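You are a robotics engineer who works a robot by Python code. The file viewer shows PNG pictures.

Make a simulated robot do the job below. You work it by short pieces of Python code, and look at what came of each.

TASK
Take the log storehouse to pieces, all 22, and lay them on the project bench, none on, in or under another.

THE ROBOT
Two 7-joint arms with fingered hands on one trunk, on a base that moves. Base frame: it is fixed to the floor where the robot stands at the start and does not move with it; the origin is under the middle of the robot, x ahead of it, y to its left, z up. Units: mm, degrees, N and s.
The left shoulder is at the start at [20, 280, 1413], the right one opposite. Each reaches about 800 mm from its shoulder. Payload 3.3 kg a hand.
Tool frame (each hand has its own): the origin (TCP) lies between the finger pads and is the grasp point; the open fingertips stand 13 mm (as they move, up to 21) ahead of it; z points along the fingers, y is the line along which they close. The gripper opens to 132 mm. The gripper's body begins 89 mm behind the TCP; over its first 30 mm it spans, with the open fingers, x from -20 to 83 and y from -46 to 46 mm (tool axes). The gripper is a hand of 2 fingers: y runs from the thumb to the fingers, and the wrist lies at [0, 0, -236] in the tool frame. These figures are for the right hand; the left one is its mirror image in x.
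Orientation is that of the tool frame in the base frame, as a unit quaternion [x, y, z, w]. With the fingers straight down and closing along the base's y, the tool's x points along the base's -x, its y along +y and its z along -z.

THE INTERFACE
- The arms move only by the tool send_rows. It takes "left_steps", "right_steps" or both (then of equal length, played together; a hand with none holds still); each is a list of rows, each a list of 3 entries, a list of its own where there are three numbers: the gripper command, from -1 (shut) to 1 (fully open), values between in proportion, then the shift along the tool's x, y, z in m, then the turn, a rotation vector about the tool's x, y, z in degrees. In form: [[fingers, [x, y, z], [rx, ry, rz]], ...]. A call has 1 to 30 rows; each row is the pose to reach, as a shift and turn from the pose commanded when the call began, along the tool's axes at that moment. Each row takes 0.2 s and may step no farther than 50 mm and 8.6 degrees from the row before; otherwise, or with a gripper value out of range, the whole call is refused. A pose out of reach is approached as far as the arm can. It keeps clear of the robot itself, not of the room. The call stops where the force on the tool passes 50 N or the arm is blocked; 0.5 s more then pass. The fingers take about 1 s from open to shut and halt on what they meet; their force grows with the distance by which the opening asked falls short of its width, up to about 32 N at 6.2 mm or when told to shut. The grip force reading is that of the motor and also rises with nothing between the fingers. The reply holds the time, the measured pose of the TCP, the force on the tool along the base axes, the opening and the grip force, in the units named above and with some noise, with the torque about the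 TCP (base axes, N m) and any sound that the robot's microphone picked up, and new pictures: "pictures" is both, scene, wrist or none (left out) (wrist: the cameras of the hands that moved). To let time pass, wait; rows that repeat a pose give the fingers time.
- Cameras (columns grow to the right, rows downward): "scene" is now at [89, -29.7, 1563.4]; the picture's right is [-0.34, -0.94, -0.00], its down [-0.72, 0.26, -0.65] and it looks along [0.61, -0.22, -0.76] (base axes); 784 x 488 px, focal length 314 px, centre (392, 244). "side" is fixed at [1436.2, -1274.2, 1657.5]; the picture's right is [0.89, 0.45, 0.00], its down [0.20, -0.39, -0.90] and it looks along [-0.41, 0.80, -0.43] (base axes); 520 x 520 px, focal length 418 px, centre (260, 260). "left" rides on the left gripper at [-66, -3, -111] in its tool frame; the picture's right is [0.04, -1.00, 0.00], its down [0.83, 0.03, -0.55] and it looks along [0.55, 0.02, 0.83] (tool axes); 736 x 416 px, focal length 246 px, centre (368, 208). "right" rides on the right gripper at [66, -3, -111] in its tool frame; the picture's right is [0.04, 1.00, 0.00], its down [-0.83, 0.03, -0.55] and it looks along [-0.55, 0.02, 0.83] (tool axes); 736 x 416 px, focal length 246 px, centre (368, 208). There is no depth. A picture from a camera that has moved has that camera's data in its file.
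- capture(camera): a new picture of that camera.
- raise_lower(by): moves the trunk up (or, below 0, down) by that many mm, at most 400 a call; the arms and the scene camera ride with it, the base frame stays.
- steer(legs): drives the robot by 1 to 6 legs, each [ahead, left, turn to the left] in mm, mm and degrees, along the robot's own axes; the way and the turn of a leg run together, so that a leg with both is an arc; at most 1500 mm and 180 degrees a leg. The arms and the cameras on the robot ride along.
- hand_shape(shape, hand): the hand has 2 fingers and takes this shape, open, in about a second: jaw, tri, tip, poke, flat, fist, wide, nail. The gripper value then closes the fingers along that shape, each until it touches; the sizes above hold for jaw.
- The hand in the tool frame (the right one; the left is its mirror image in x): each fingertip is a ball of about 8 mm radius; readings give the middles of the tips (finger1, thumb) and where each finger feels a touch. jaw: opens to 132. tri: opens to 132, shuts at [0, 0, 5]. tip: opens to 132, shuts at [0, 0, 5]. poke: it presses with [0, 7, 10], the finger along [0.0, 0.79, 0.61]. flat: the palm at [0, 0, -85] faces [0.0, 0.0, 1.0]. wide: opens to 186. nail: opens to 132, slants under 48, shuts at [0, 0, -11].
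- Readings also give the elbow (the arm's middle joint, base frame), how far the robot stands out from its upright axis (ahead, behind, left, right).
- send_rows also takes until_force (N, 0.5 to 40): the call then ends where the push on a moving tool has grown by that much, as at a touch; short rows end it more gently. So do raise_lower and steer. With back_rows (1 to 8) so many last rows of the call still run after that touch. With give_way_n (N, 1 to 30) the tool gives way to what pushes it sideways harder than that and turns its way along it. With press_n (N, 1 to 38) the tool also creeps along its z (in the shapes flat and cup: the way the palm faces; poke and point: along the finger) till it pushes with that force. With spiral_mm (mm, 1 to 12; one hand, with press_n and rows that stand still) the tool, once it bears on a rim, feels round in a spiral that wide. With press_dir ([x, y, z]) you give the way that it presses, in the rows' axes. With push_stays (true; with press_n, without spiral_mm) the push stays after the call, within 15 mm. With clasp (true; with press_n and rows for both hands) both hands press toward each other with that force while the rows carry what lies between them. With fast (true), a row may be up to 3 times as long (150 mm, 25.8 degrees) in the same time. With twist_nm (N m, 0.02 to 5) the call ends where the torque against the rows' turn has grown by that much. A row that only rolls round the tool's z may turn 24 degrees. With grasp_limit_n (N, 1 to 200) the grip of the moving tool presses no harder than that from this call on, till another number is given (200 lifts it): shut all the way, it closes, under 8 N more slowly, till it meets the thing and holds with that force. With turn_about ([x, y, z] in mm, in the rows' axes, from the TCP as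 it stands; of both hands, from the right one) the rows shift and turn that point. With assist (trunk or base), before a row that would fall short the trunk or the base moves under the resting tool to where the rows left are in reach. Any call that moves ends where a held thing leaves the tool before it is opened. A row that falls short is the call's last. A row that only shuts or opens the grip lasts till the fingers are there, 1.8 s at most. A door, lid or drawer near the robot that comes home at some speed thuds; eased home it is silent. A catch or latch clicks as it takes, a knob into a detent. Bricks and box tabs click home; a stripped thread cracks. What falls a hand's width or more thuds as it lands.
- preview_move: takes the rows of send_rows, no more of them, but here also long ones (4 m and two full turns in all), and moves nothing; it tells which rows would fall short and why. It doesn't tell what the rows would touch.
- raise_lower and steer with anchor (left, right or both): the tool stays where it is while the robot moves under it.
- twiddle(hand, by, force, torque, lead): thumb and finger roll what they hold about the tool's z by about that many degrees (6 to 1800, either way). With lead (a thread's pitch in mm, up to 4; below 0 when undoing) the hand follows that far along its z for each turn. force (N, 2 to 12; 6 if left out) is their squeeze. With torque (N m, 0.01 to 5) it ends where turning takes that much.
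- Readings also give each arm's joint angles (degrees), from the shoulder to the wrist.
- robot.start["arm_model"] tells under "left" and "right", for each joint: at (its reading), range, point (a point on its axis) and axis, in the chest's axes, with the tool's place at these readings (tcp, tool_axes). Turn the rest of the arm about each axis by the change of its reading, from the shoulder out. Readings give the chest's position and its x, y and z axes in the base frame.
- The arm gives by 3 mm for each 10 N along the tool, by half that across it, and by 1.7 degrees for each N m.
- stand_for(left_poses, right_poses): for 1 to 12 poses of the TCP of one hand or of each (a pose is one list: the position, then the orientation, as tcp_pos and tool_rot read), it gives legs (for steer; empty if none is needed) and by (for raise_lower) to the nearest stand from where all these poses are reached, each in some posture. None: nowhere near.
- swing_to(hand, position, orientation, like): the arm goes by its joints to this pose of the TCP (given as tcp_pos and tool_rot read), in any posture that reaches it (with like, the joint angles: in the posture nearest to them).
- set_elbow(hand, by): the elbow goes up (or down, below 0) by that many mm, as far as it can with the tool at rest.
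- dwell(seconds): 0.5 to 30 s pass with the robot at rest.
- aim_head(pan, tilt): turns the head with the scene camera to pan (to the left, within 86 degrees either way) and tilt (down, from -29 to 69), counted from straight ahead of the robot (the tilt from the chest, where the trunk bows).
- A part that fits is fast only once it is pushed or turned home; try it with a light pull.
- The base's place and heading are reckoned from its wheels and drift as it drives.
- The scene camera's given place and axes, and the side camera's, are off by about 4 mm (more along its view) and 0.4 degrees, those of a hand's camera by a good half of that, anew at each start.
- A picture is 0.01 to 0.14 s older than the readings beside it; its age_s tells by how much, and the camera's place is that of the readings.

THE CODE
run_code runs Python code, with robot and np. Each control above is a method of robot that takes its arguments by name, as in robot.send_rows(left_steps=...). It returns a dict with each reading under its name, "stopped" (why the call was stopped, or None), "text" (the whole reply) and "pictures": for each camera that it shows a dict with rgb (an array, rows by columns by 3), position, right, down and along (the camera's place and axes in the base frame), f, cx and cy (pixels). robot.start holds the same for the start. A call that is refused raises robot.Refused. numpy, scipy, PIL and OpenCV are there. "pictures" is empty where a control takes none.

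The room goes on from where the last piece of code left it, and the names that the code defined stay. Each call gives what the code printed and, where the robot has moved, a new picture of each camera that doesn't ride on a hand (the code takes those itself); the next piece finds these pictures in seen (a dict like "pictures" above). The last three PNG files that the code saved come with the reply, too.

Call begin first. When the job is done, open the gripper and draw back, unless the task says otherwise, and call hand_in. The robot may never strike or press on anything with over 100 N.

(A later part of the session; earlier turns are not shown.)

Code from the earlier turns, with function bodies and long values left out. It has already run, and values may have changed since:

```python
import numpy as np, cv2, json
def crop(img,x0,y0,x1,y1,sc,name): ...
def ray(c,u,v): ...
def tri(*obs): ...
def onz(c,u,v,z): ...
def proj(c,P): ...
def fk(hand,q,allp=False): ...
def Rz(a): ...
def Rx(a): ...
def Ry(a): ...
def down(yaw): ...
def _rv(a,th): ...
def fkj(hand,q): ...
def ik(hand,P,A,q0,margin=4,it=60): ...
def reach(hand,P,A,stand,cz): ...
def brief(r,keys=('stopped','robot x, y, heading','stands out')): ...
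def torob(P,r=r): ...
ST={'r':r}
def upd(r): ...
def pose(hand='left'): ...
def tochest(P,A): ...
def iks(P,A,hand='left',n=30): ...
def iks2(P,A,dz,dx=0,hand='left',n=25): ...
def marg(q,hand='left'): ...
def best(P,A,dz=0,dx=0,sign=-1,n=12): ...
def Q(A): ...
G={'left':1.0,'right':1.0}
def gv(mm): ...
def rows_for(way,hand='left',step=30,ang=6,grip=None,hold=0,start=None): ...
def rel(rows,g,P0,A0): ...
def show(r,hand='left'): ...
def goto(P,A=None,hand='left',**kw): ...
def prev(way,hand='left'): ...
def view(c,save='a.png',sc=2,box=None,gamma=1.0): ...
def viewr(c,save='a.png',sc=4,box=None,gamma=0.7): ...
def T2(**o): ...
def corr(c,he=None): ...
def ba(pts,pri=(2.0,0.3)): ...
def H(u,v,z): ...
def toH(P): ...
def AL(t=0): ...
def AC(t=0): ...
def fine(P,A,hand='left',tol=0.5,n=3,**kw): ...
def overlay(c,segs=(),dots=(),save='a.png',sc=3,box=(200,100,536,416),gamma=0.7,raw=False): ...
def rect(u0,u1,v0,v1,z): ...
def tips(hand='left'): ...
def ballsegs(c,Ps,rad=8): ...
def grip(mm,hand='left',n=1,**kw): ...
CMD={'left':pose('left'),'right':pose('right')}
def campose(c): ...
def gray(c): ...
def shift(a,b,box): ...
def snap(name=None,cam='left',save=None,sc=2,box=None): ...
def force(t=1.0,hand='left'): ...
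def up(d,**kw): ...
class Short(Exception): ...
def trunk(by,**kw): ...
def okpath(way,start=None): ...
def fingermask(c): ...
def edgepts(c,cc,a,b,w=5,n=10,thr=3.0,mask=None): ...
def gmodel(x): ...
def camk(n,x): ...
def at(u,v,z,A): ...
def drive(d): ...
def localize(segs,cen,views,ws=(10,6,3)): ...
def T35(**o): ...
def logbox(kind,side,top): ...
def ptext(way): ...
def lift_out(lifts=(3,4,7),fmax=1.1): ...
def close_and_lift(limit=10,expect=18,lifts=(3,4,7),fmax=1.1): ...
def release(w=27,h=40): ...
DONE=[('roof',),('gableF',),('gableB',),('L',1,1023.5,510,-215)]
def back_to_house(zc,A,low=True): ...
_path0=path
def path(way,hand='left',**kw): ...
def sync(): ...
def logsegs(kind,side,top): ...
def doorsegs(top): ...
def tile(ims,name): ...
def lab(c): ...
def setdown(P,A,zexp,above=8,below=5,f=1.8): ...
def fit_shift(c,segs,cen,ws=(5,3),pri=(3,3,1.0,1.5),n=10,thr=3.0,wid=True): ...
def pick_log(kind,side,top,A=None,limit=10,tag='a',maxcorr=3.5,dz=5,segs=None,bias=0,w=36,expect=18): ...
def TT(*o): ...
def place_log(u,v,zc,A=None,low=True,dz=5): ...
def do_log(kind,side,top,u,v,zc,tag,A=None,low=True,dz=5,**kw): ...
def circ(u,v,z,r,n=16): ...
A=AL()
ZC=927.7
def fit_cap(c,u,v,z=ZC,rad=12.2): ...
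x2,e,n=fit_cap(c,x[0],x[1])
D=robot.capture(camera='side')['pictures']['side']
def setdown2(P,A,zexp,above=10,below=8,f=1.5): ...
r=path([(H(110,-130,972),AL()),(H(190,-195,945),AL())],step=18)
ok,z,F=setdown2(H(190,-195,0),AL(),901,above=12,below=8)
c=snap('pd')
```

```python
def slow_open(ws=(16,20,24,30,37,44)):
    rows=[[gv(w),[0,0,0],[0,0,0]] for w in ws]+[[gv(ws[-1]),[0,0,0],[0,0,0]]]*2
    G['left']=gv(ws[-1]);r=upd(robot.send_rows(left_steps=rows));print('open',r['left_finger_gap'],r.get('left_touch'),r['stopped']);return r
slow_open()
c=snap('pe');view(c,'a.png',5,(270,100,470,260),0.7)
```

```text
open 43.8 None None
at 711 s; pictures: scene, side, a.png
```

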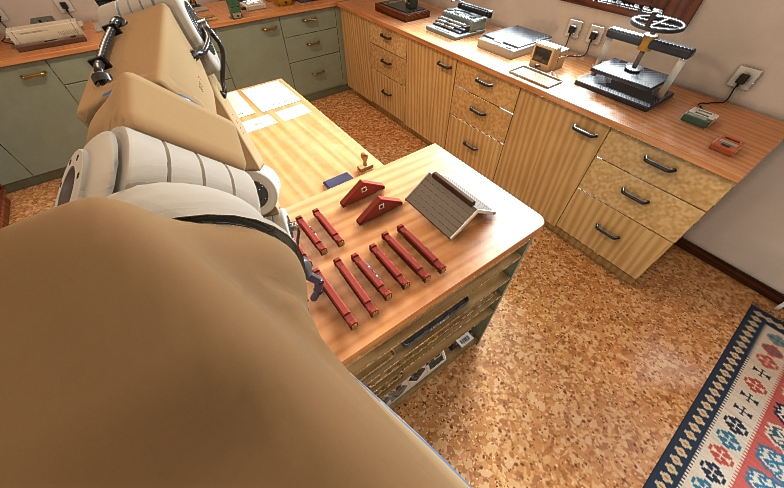

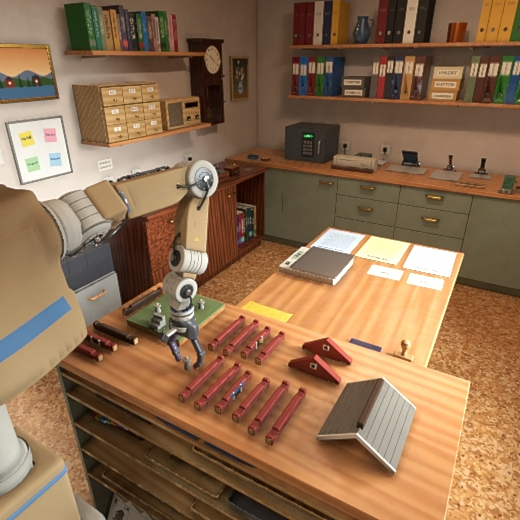

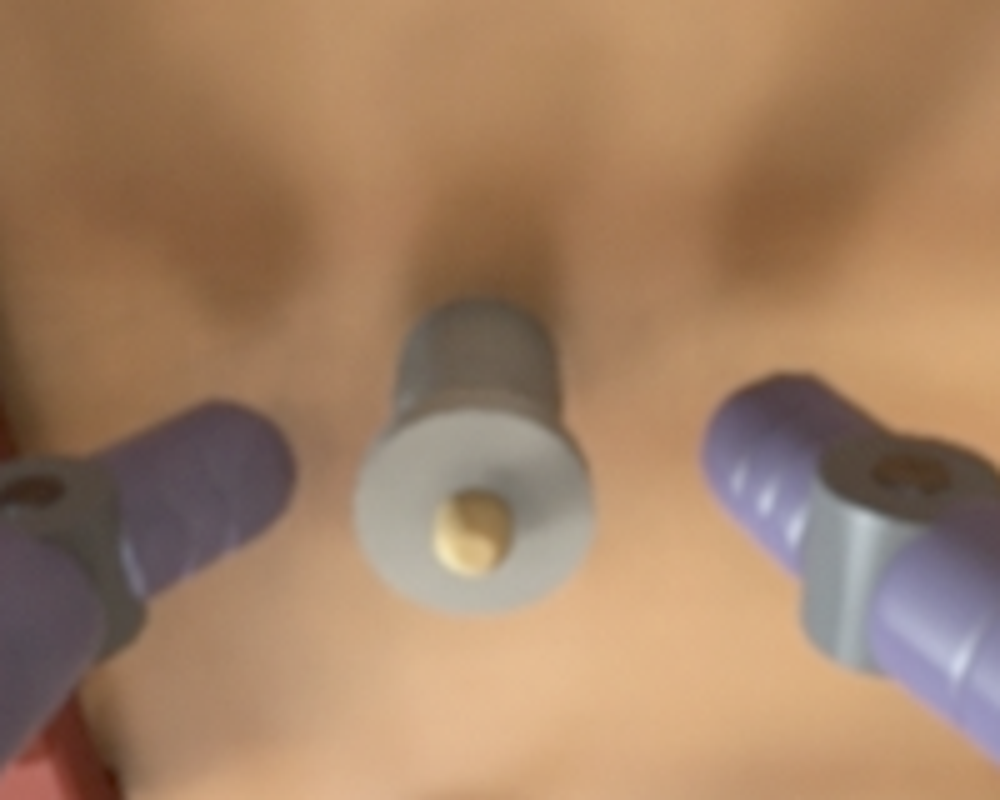

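```python
up(30,step=4,quiet=True,check=False);up(35,step=12,quiet=True)
DONE.append(('post',190,-195))
print([ (p,okpath([(H(110,-130,972),AL()),(H(*p,965),AL()),(H(*p,895),AL())])) for p in [(120,-195),(50,-195),(190,-262),(180,-255),(70,-262),(60,-255),(110,-262)]])
def do_post(k,tu,tv,tag):
    u,v=k[0]*54.8,k[1]*45.3;A=AL()
    path([(H(min(max(u,0),110),-110,975),A),(at(u,v,975,A),A)],grip=gv(40),quiet=True,hold=1);sync()
    goto(at(u,v,950,A),A,hold=3,quiet=True);c=snap('ph');x,e,n=fit_cap(c,u,v);print('hover',x.round(2),round(e,2),n)
    if not(e<0.6 and n>25 and np.hypot(x[0]-u,x[1]-v)<5):
        overlay(c,circ(x[0],x[1],ZC,x[2]),box=(290,100,450,240),sc=4,save=tag+'.png');raise Exception('fit')
    r=goto(at(x[0],x[1],921,A),A,step=3,until_force=2.5,hold=3,quiet=True);assert not r['stopped']
    c=snap('pl');x2,e,n=fit_cap(c,x[0],x[1]);print('low',x2.round(2),round(e,2),n);assert e<0.6 and np.hypot(*(x2-x)[:2])<3
    goto(at(x2[0],x2[1],921,A),A,step=1,hold=2,quiet=True,check=False)
    r=grip(0,grasp_limit_n=6);F=force(0.8);print('closed',r['left_finger_gap'],r['left_grip_force'],r.get('left_touch'),F)
    assert 9<r['left_finger_gap']<20 and len(r.get('left_touch',[]))==2
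    for d in (2,3,4,6):
        r=up(d,step=1,hold=3,quiet=True,until_force=3,check=False);F=np.array(r.get('left_mean force',r['left_ft_force']))
        print('  z',round(CMD['left'][0][2],1),F,r['left_finger_gap'],r['stopped'] or '')
        assert not r['stopped'] and F[2]>-2
    up(10,step=2,quiet=True,check=False);r=up(34,step=8,hold=1,quiet=True);c1=snap('pc')
    view(c1,tag+'.png',5,(270,100,470,260),0.7)
    assert len(r.get('left_touch',[]))==2
    return c1
def put_post(tu,tv,c1,tag,via=((110,-130),)):
    r=path([(H(*p,980),AL()) for p in via]+[(H(tu,tv,968),AL())],step=18,quiet=True);assert len(r.get('left_touch',[]))==2
    ok,z,F=setdown2(H(tu,tv,0),AL(),905,above=8,below=6);assert ok
    slow_open();c2=snap('pe')
    up(30,step=4,quiet=True,check=False);up(35,step=12,quiet=True);c3=snap('pf')
    DONE.append(('post',tu,tv));print('DONE',len(DONE))
    tile([cv2.resize(c['rgb'][100:260,290:450],(480,480),interpolation=cv2.INTER_CUBIC) for c in(c1,c2)]+[cv2.resize(c3['rgb'],(849,480),interpolation=cv2.INTER_CUBIC)],tag+'.png')
c1=do_post((1,1),0,0,'a')
```

```text
[((120, -195), True), ((50, -195), True), ((190, -262), False), ((180, -255), False), ((70, -262), False), ((60, -255), False), ((110, -262), False)]
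sync [-0.  -0.2  0.3] [0.21 0.07 0.15] 22
hover [53.55 46.17 12.54] 0.21 39
low [53.98 46.1  12.5 ] 0.2 40
closed 12.8 5.8 [[-0.8, 9.0, 5.1], [-1.4, -7.8, 5.3]] [-0.11  0.15  0.  ]
  z 923.0 [-0.17 -0.02  0.19] 13.0 
  z 926.0 [-0.32 -0.02 -0.09] 13.0 
  z 930.0 [ 0.23  0.07 -0.03] 13.0 
  z 936.0 [-0.22  0.43 -0.02] 13.0
at 733 s; pictures: scene, side, a.png
```

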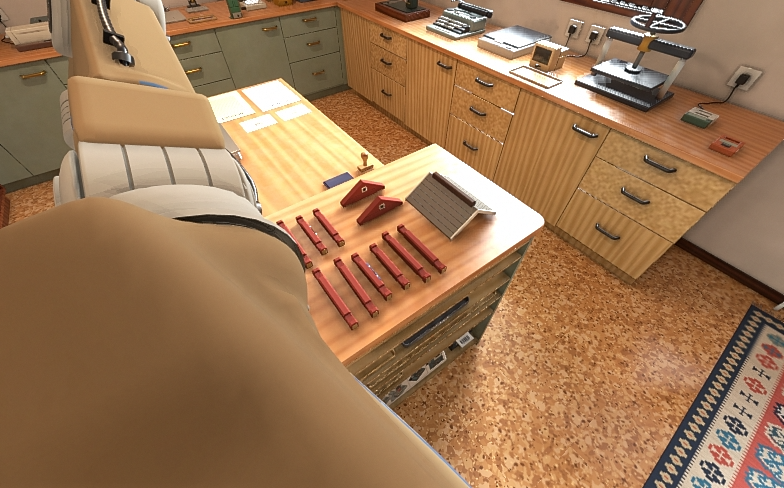

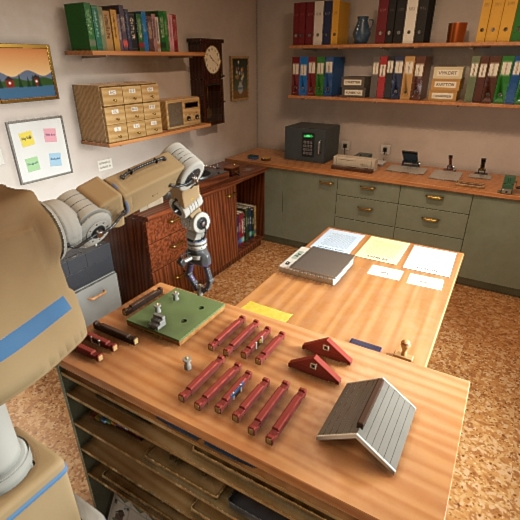

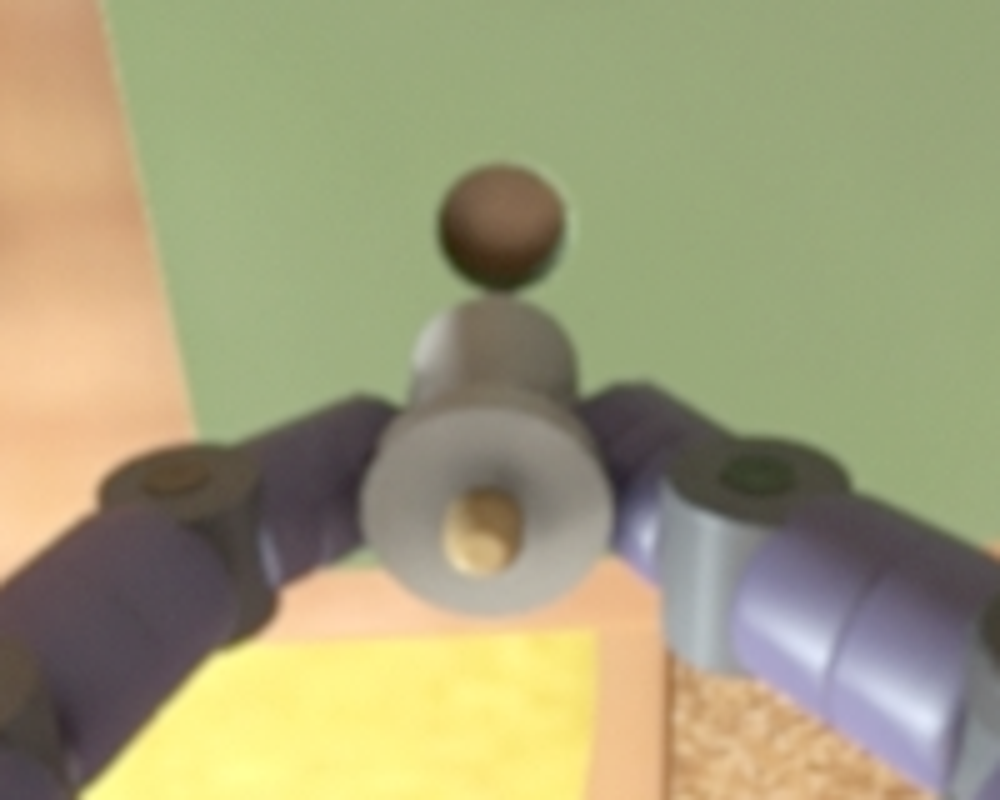

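```python
put_post(120,-195,c1,'a')
c1=do_post((-1,1),0,0,'b')
put_post(50,-195,c1,'b',via=((60,0),(70,-130)))
```

```text
down at z 902.5 cmd 902.5 exp 905 F [-0.12  0.2   1.24] stopped True extra 0 [[-0.5, 8.3, 4.4], [-0.8, -8.3, 5.3]]
open 43.8 None None
DONE 19
sync [ 0.2 -0.4 -1.7] [-0.36 -0.23 -0.46] 14
hover [-55.06  46.88  12.35] 0.17 39
low [-54.99  44.12  12.33] 0.22 40
closed 13.9 6.3 [[-1.2, 6.9, 4.8], [-1.4, -9.8, 2.0]] [ 0.76 -0.23  0.49]
  z 923.0 [ 1.24 -0.11 -0.06] 11.2 
  z 926.0 [ 0.54 -0.19 -0.52] 11.1 
  z 930.0 [-0.13 -0.14  0.36] 11.1 
  z 936.0 [-0.13  0.    0.  ] 11.1 
down at z 904.5 cmd 904.5 exp 905 F [0.12 0.02 1.35] stopped True extra 0 [[-1.2, 7.5, 4.6], [-0.5, -9.5, 3.9]]
open 43.7 None None
DONE 20
at 783 s; pictures: scene, side, a.png, b.png
```

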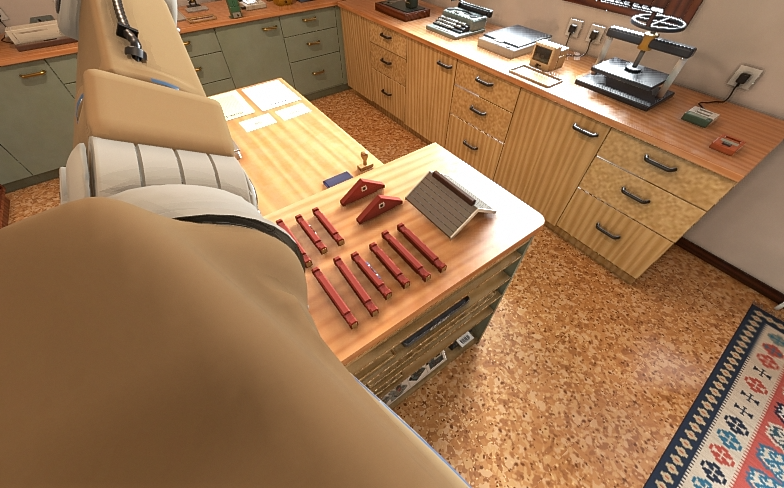

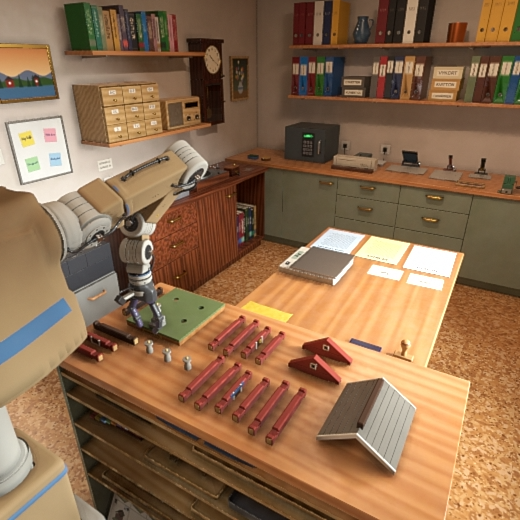

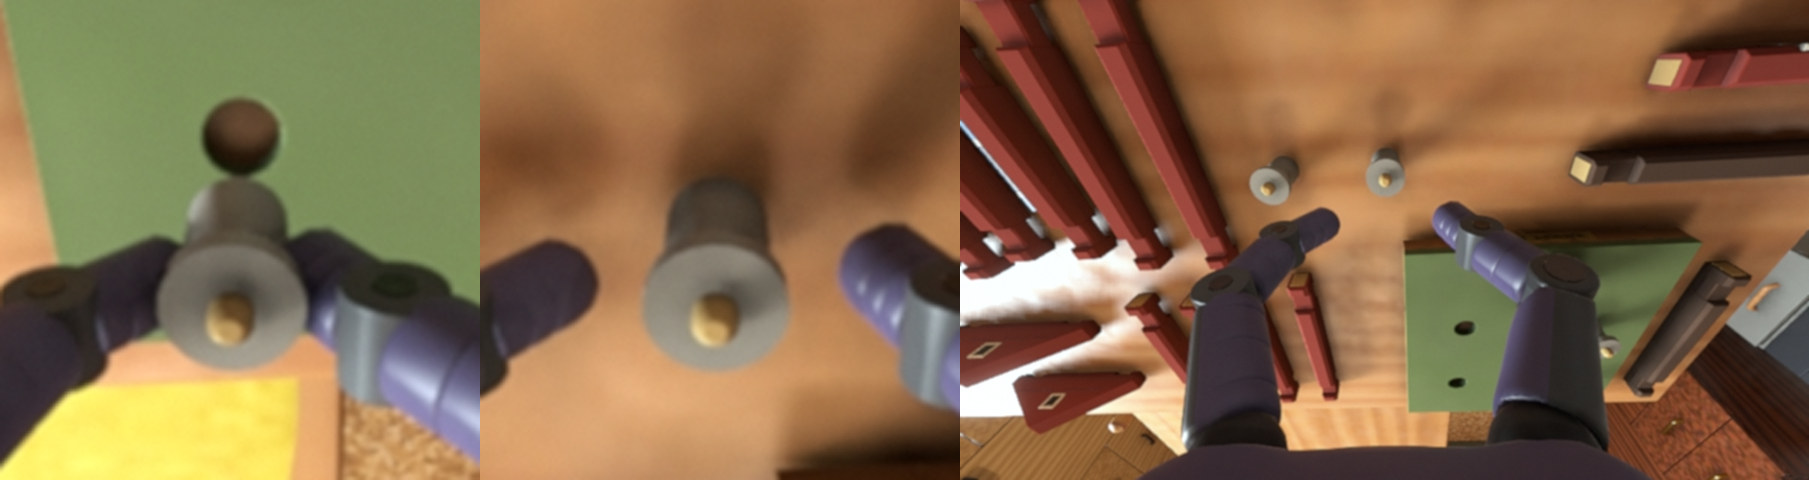

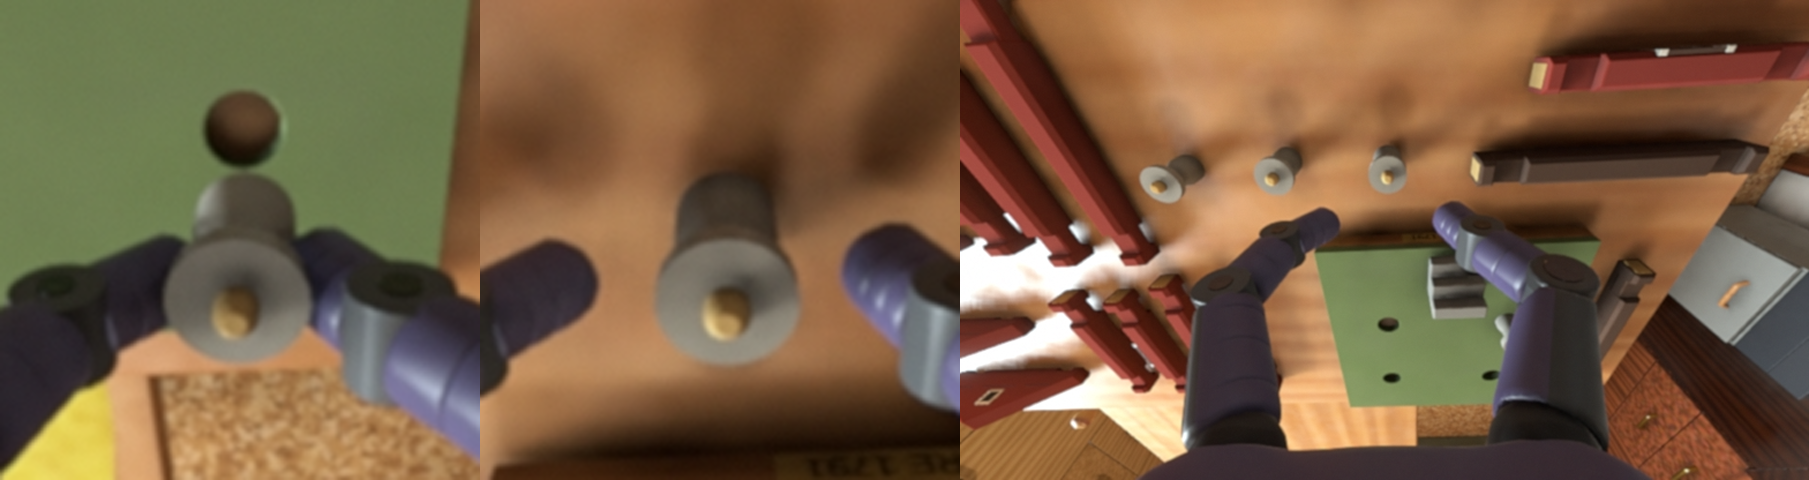

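```python
c1=do_post((-1,-1),0,0,'a')
r=path([(H(20,20,982),AL(-45)),(H(152,45,970),AC())],step=15,ang=4,quiet=True);assert len(r.get('left_touch',[]))==2
ok,z,F=setdown2(H(152,45,0),AC(),904,above=8,below=6);assert ok
slow_open();c2=snap('pe')
up(30,step=4,quiet=True,check=False);up(35,step=12,quiet=True);c3=snap('pf');DONE.append(('post',152,45))
tile([cv2.resize(c['rgb'][100:260,290:450],(480,480),interpolation=cv2.INTER_CUBIC) for c in(c1,c2)]+[cv2.resize(c3['rgb'],(849,480),interpolation=cv2.INTER_CUBIC)],'a.png')
path([(H(60,-30,985),AC(45)),(H(0,-105,975),AL())],grip=gv(62),hold=3,quiet=True);sync()
goto(at(0,-105,970,AL()),AL(),hold=3);c=snap('sh')
overlay(c,rect(-19,19,-104,-92.5,940)+rect(-19,19,-126,-115,921)+ballsegs(c,c['tips']),box=(260,70,480,260),sc=5,save='b.png')
```

```text
sync [0.3 1.1 0.2] [0.24 0.04 0.15] 14
hover [-54.49 -45.56  12.25] 0.05 39
low [-55.76 -45.18  12.35] 0.23 40
closed 13.4 6.2 [[-0.9, 9.4, 4.2], [-0.7, -6.6, 3.5]] [ 0.38 -0.06 -0.17]
  z 923.0 [-0.27 -0.1  -0.15] 13.4 
  z 926.0 [-0.02 -0.19 -0.08] 13.4 
  z 930.0 [0.01 0.08 0.3 ] 13.4 
  z 936.0 [-0.19 -0.32 -0.31] 13.4 
down at z 904.5 cmd 904.5 exp 904 F [0.01 0.93 1.78] stopped True extra 1 [[-1.3, 9.2, 5.0], [-0.7, -7.4, 4.4]]
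open 44.3 None None
sync [0.  0.3 0.6] [-0.02  0.08  0.19] 15
P [ 658.6 -426.8  970.8] z [-0.007 -0.004 -1.   ] y [ 0.998 -0.068 -0.007] F [-0.2, 0.5, -0.7] gap 61.1 gf 0.0 q [-20, 109, -112, 117, 41, -2, 79]
at 823 s; pictures: scene, side, a.png, b.png
```

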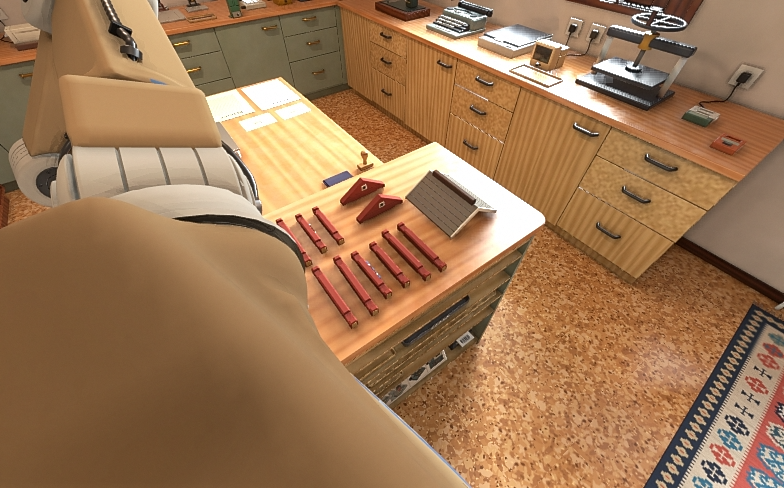

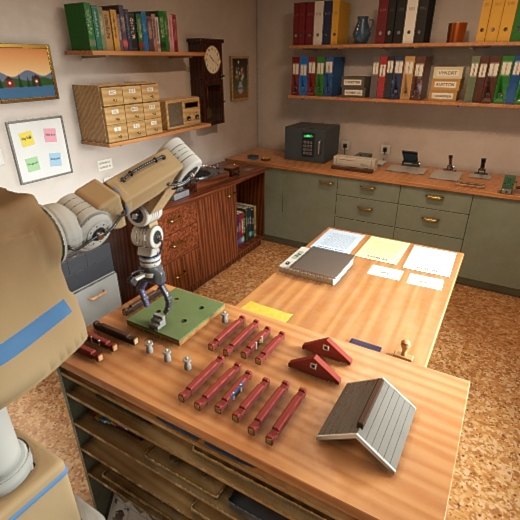

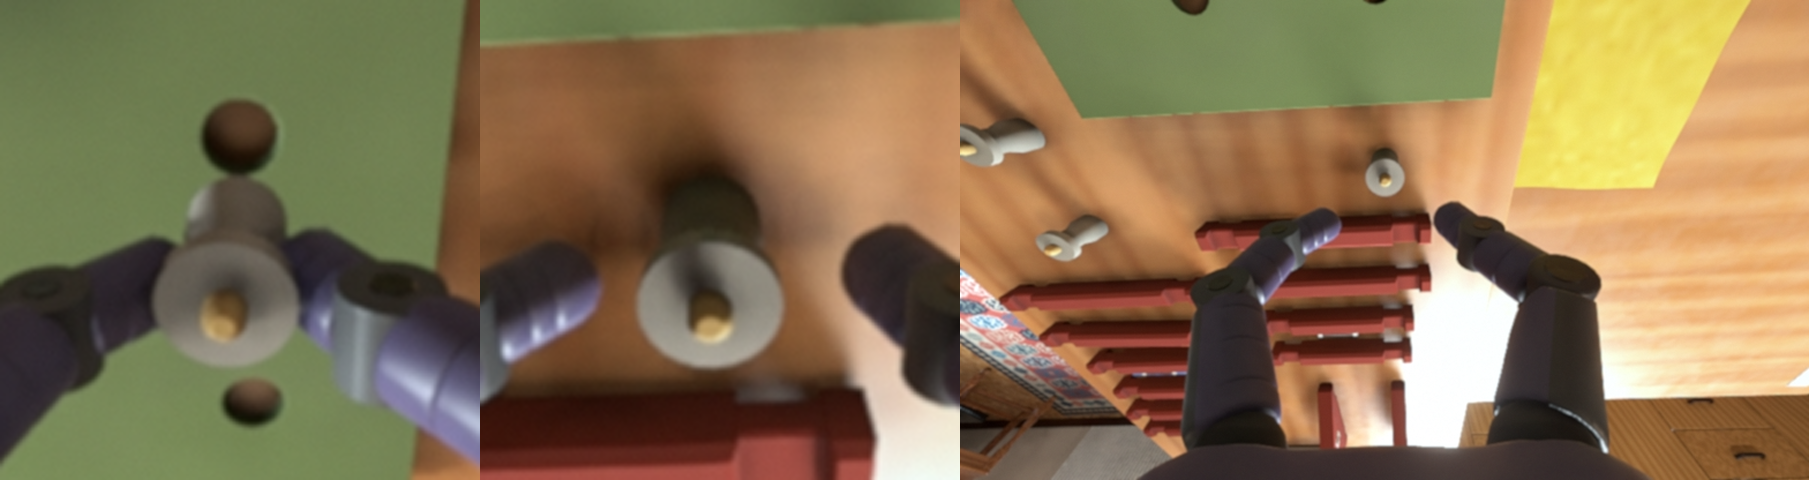

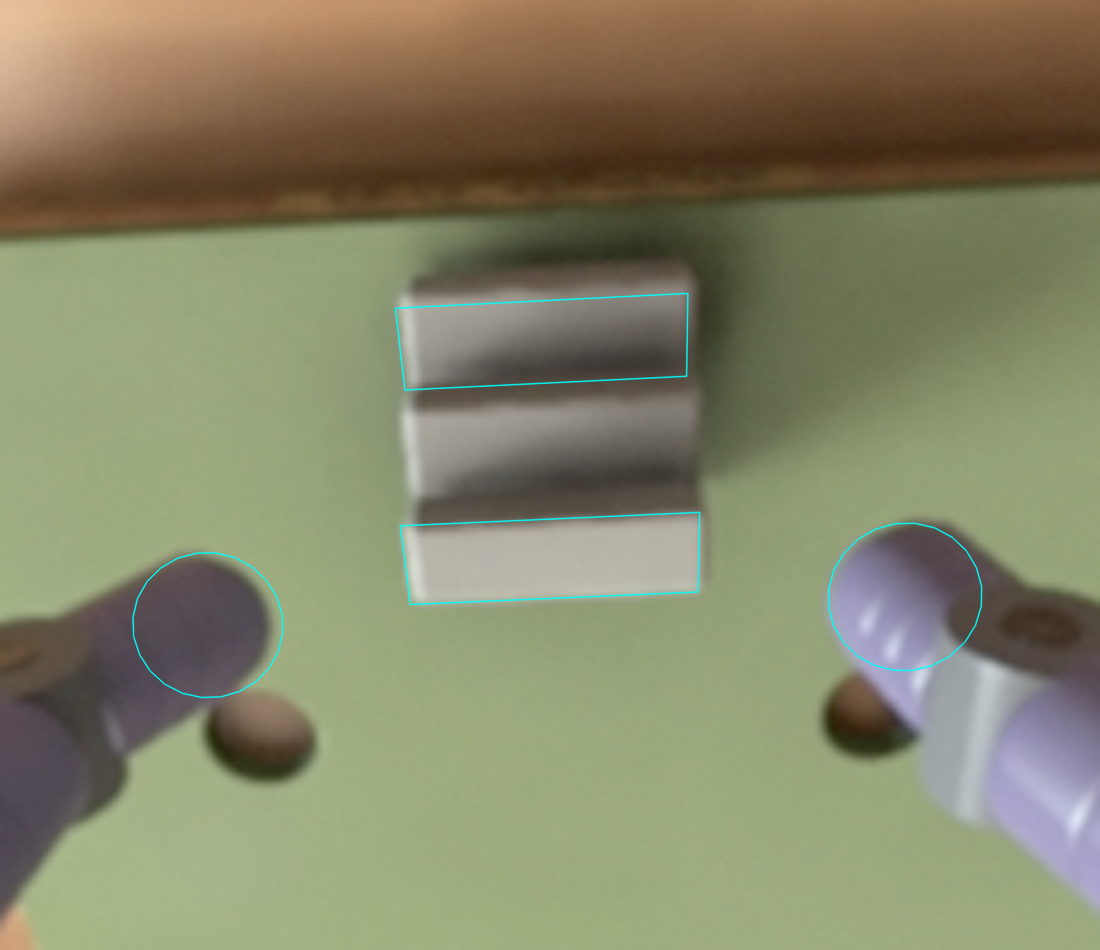

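```python
A=AL()
r=goto(at(-0.6,-104,925,A),A,step=4,until_force=2.5,hold=3);assert not r['stopped']
c=snap('sl');view(c,'a.png',4,(260,90,480,260),0.7)
r=grip(0,grasp_limit_n=7.5);F=force(0.8);print('closed',r['left_finger_gap'],r['left_grip_force'],r.get('left_touch'),F)
for d in (1,1,2,3,5):
    r=up(d,step=1,hold=3,quiet=True,until_force=3,check=False);F=np.array(r.get('left_mean force',r['left_ft_force']))
    print('  z',round(CMD['left'][0][2],1),F,r['left_finger_gap'],r.get('left_touch'),r['stopped'] or '')
    if r['stopped'] or F[2]<-2.5: break
c=snap('sc');view(c,'b.png',4,(260,90,480,260),0.7)
D=robot.capture(camera='side')['pictures']['side'];view(D,'c.png',8,(115,260,235,350))
```

```text
P [ 657.  -425.7  926.5] z [-0.007 -0.004 -1.   ] y [ 0.998 -0.068 -0.007] F [0.7, -0.6, 0.4] gap 61.1 gf 0.1 q [-18, 102, -109, 111, 37, -6, 82] 
closed 36.1 7.8 [[-0.1, 20.2, 5.4], [0.2, -20.2, 5.4]] [-1.57 -0.07  0.06]
  z 926.0 [-0.65  1.5  -1.2 ] 36.0 [[0.7, 19.7, 4.8], [0.0, -20.3, 4.8]] 
  z 927.0 [-1.03  1.28 -3.77] 35.6 [[-0.3, 20.5, 4.8], [-0.6, -19.9, 4.8]]
at 831 s; pictures: scene, side, a.png, b.png, c.png
```

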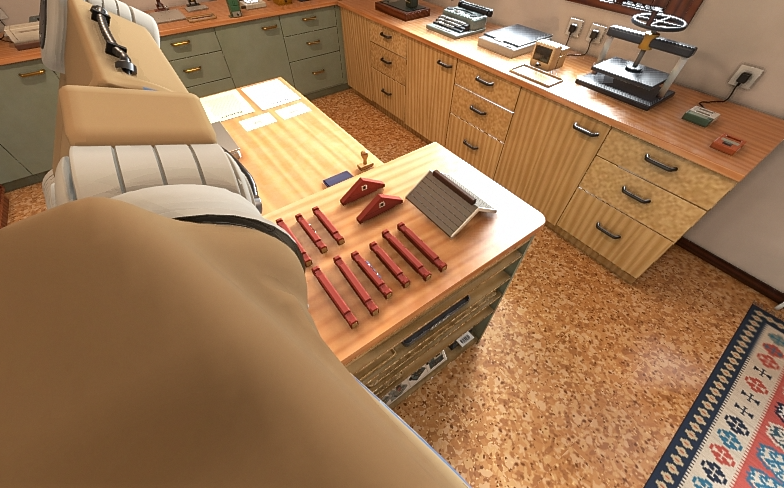

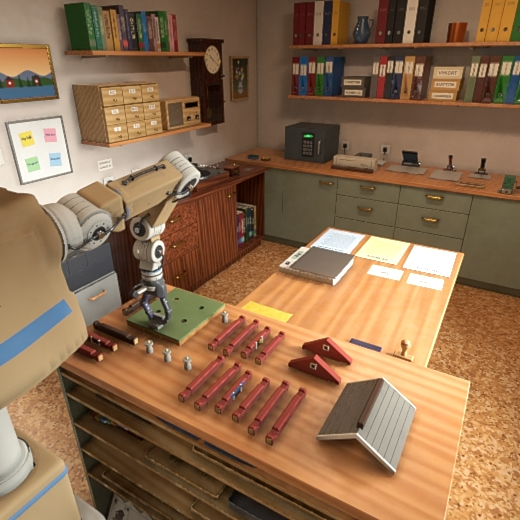

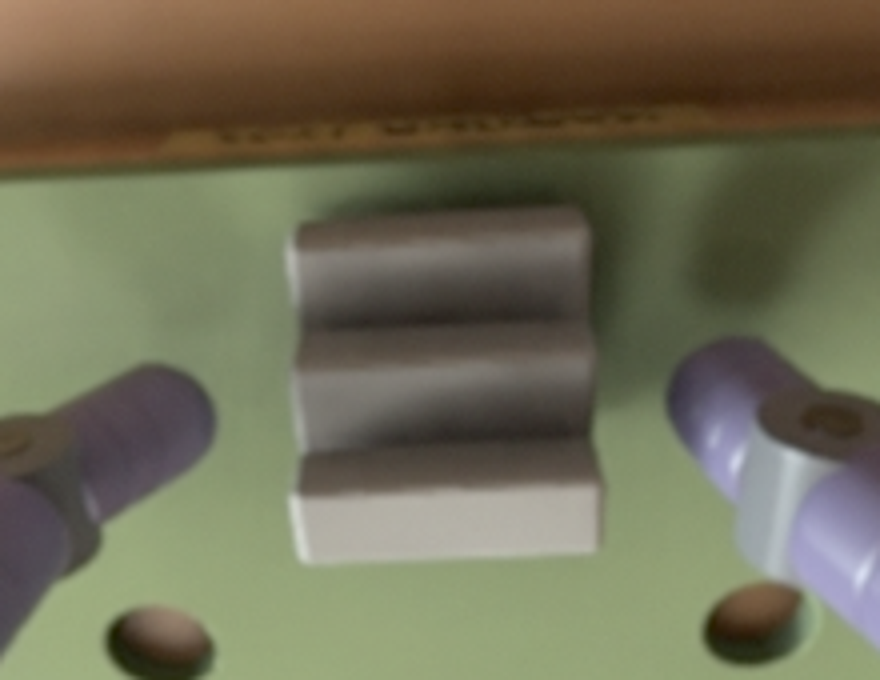

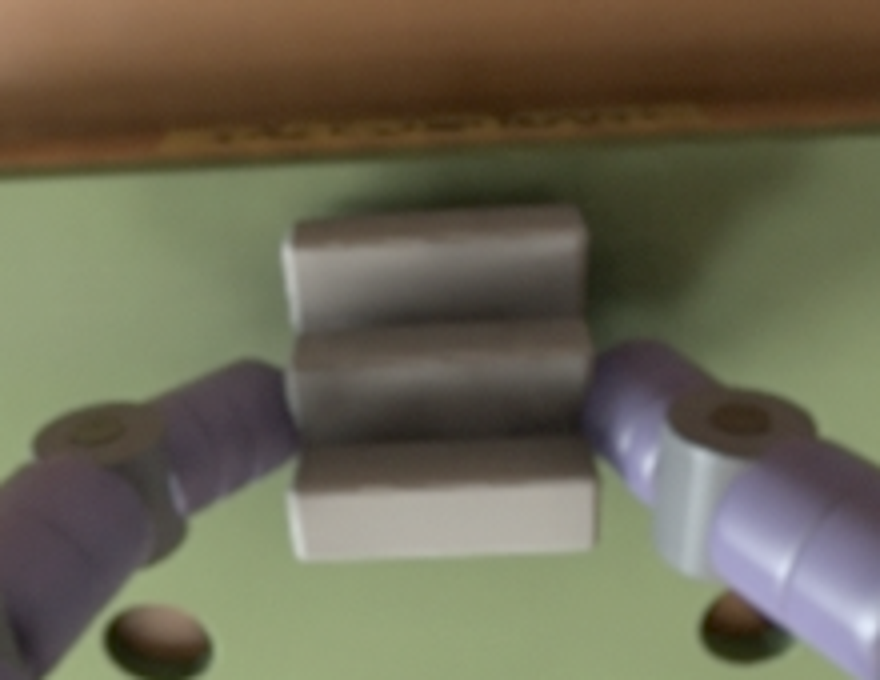

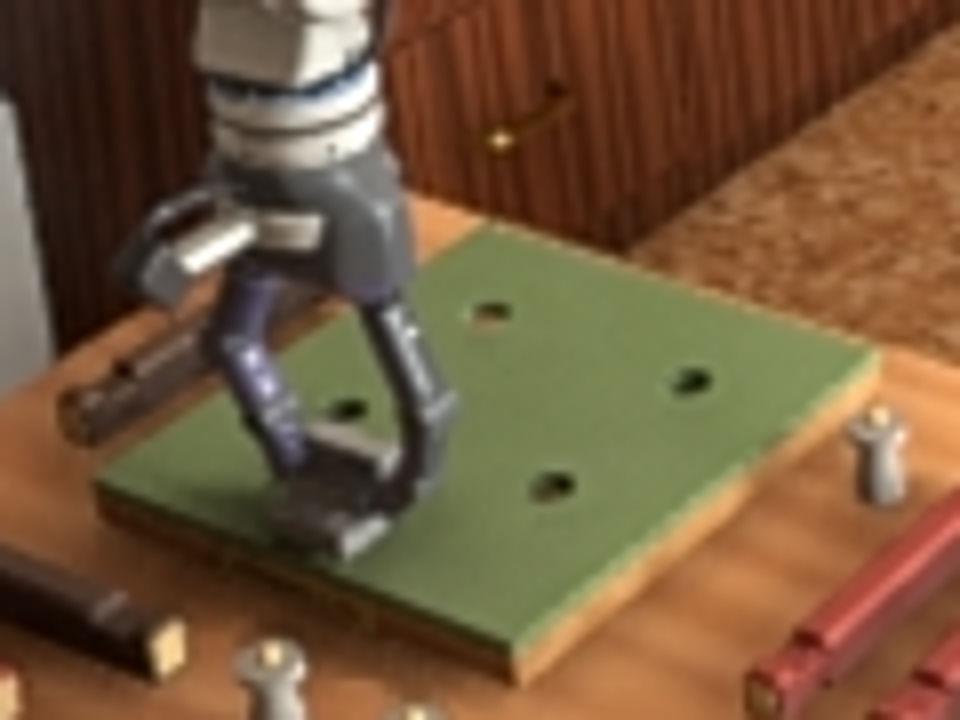

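```python
def nullf(target=np.zeros(3),n=6,k=0.22,tol=0.35):
    for i in range(n):
        F=force(1.2);e=F-target
        if np.linalg.norm(e)<tol: break
        d=e*k;d*=min(1,0.8/np.linalg.norm(d));P,A=CMD['left'];_path0([(P+d,A)],hold=1,quiet=True,check=False)
    else: F=force(1.2)
    print('target',target,'F',F,'T',ST['r']['left_wrist_torque'],'at',toH(CMD['left'][0]).round(2));return F
def avgsnap(n=3):
    cs=[snap() for i in range(n)];c=cs[0];c['rgb']=np.mean([k['rgb'] for k in cs],0).astype(np.uint8);return c
nullf();cz=avgsnap()
BX={'steps':(326,136,416,236),'edge':(270,108,470,134),'holeL':(280,238,320,265),'holeR':(430,246,468,262),'bench':(200,10,540,90)}
def rel_(a,b): return {k:shift(a,b,bx).tolist() for k,bx in BX.items() if k in('steps','edge','holeL')}
for t in ([2,0,0],[-2,0,0],[0,2,0],[0,-2,0]):
    nullf(np.array(t,float),n=4);c=avgsnap();print('   ',rel_(cz,c))
nullf()
view(cz,'a.png',4,(260,90,480,280),0.7)
```

```text
target [0. 0. 0.] F [-0.53 -0.6   0.67] T [0.0, -0.05, 0.04] at [-4.4000e-01 -1.0419e+02  9.2531e+02]
target [2. 0. 0.] F [ 1.3  -0.62  0.21] T [-0.03, -0.01, -0.03] at [  -1.57 -103.71  925.73]
    {'steps': [-0.8500000238418579, -0.009999999776482582], 'edge': [-0.7099999785423279, -0.03999999910593033], 'holeL': [-0.5600000023841858, -0.009999999776482582]}
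target [-2.  0.  0.] F [-1.31 -0.47 -0.21] T [0.0, -0.02, 0.02] at [-7.0000e-02 -1.0419e+02  9.2604e+02]
    {'steps': [-0.1899999976158142, -0.25], 'edge': [-0.550000011920929, -0.05999999865889549], 'holeL': [-0.029999999329447746, -0.23000000417232513]}
target [0. 2. 0.] F [-1.09  0.4  -0.19] T [0.01, -0.04, -0.02] at [-3.4000e-01 -1.0506e+02  9.2633e+02]
    {'steps': [-0.1899999976158142, 0.009999999776482582], 'edge': [0.44999998807907104, 0.15000000596046448], 'holeL': [0.029999999329447746, -0.10999999940395355]}
target [ 0. -2.  0.] F [ 1.05 -1.88 -0.47] T [-0.03, 0.0, 0.01] at [-4.2000e-01 -1.0344e+02  9.2630e+02]
    {'steps': [0.4000000059604645, -0.5099999904632568], 'edge': [-0.8199999928474426, -0.3400000035762787], 'holeL': [0.27000001072883606, -0.4000000059604645]}
target [0. 0. 0.] F [-0.47 -1.15  0.03] T [0.01, 0.02, 0.02] at [ 7.0000e-02 -1.0465e+02  9.2617e+02]
at 886 s; pictures: scene, side, a.png
```

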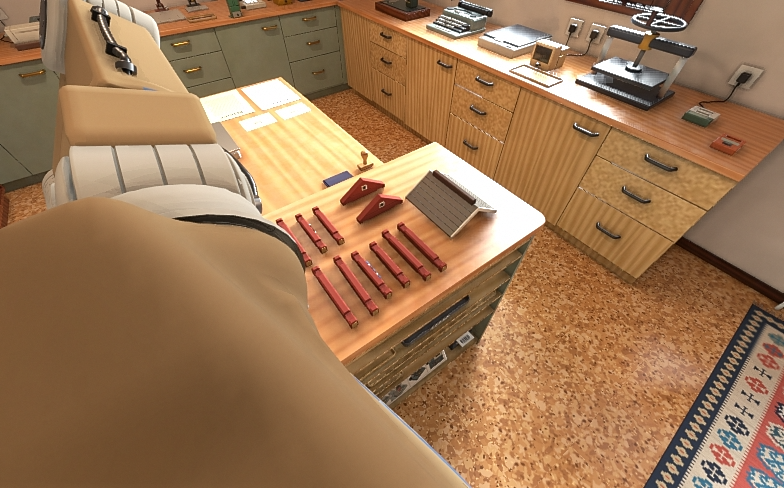

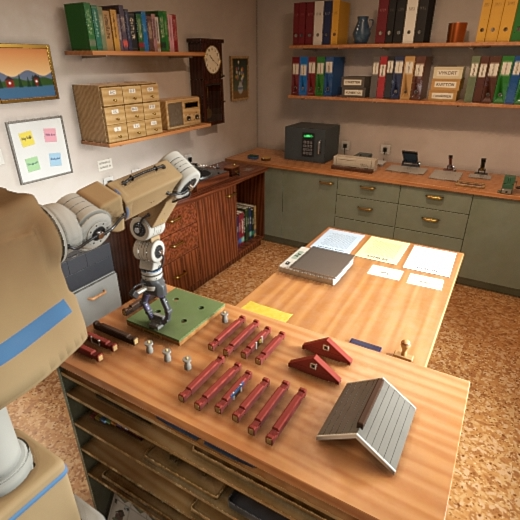

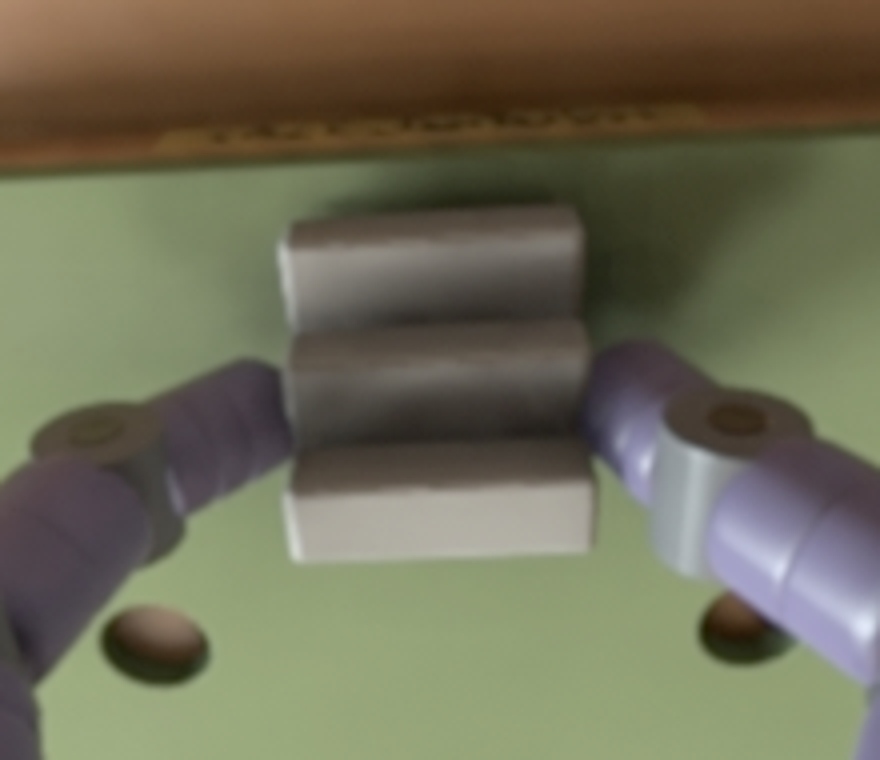

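```python
Pz,Az=CMD['left'];c0=avgsnap();D0s=robot.capture(camera='side')['pictures']['side']
for i in range(7):
    P,A=CMD['left'];r=_path0([(P+[0,0,0.7],A)],hold=1,quiet=True,check=False);F=force(1.0);c=avgsnap(2)
    print(round(CMD['left'][0][2]-Pz[2],1),F,r['left_finger_gap'],r.get('left_touch'),{k:np.round(v,2).tolist() for k,v in rel_(c0,c).items()},'post',shift(c0,c,(120,20,560,100)))
    if F[2]<-6.5: break
view(c,'a.png',2,None,0.7)
D=robot.capture(camera='side')['pictures']['side'];view(D,'c.png',8,(115,260,235,350))
```

```text
0.7 [-0.28  1.07 -0.1 ] 35.0 [[0.0, 19.8, 5.3], [-0.4, -20.4, 4.9]] {'steps': [-0.1, 0.44], 'edge': [-0.43, 0.57], 'holeL': [-0.03, 0.19]} post [0.62 0.56]
1.4 [ 0.25  2.29 -1.89] 34.6 [[-0.1, 19.5, 4.9], [-0.4, -20.1, 5.3]] {'steps': [-0.3, 0.36], 'edge': [-1.59, 0.82], 'holeL': [0.12, 0.0]} post [-0.03  0.94]
2.1 [-0.88  0.94 -2.38] 34.4 [[0.4, 20.2, 4.2], [-0.3, -20.1, 4.1]] {'steps': [0.08, -0.16], 'edge': [0.92, 0.11], 'holeL': [0.42, -0.44]} post [0.84 0.47]
2.8 [-0.65  0.63 -2.44] 34.2 [[0.0, 20.3, 5.6], [0.2, -20.5, 5.0]] {'steps': [0.09, -0.2], 'edge': [0.89, 0.1], 'holeL': [0.44, -0.49]} post [0.64 0.45]
3.5 [-0.67 -0.62 -4.58] 34.4 [[0.4, 20.0, 5.8], [-0.3, -19.5, 4.7]] {'steps': [0.14, -1.4], 'edge': [-1.27, -0.4], 'holeL': [0.94, -1.58]} post [0.84 0.31]
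4.2 [-1.   -0.57 -4.38] 34.4 [[-0.5, 19.8, 5.3], [0.7, -20.4, 4.4]] {'steps': [0.15, -1.39], 'edge': [-0.97, -0.42], 'holeL': [0.95, -1.6]} post [0.66 0.41]
4.9 [-1.2  -0.34 -4.92] 34.3 [[-0.1, 19.8, 5.6], [0.4, -20.0, 5.2]] {'steps': [0.34, -2.26], 'edge': [-0.25, -1.08], 'holeL': [1.52, -2.53]} post [ 1.63 -0.12]
at 897 s; pictures: scene, side, a.png, c.png
```

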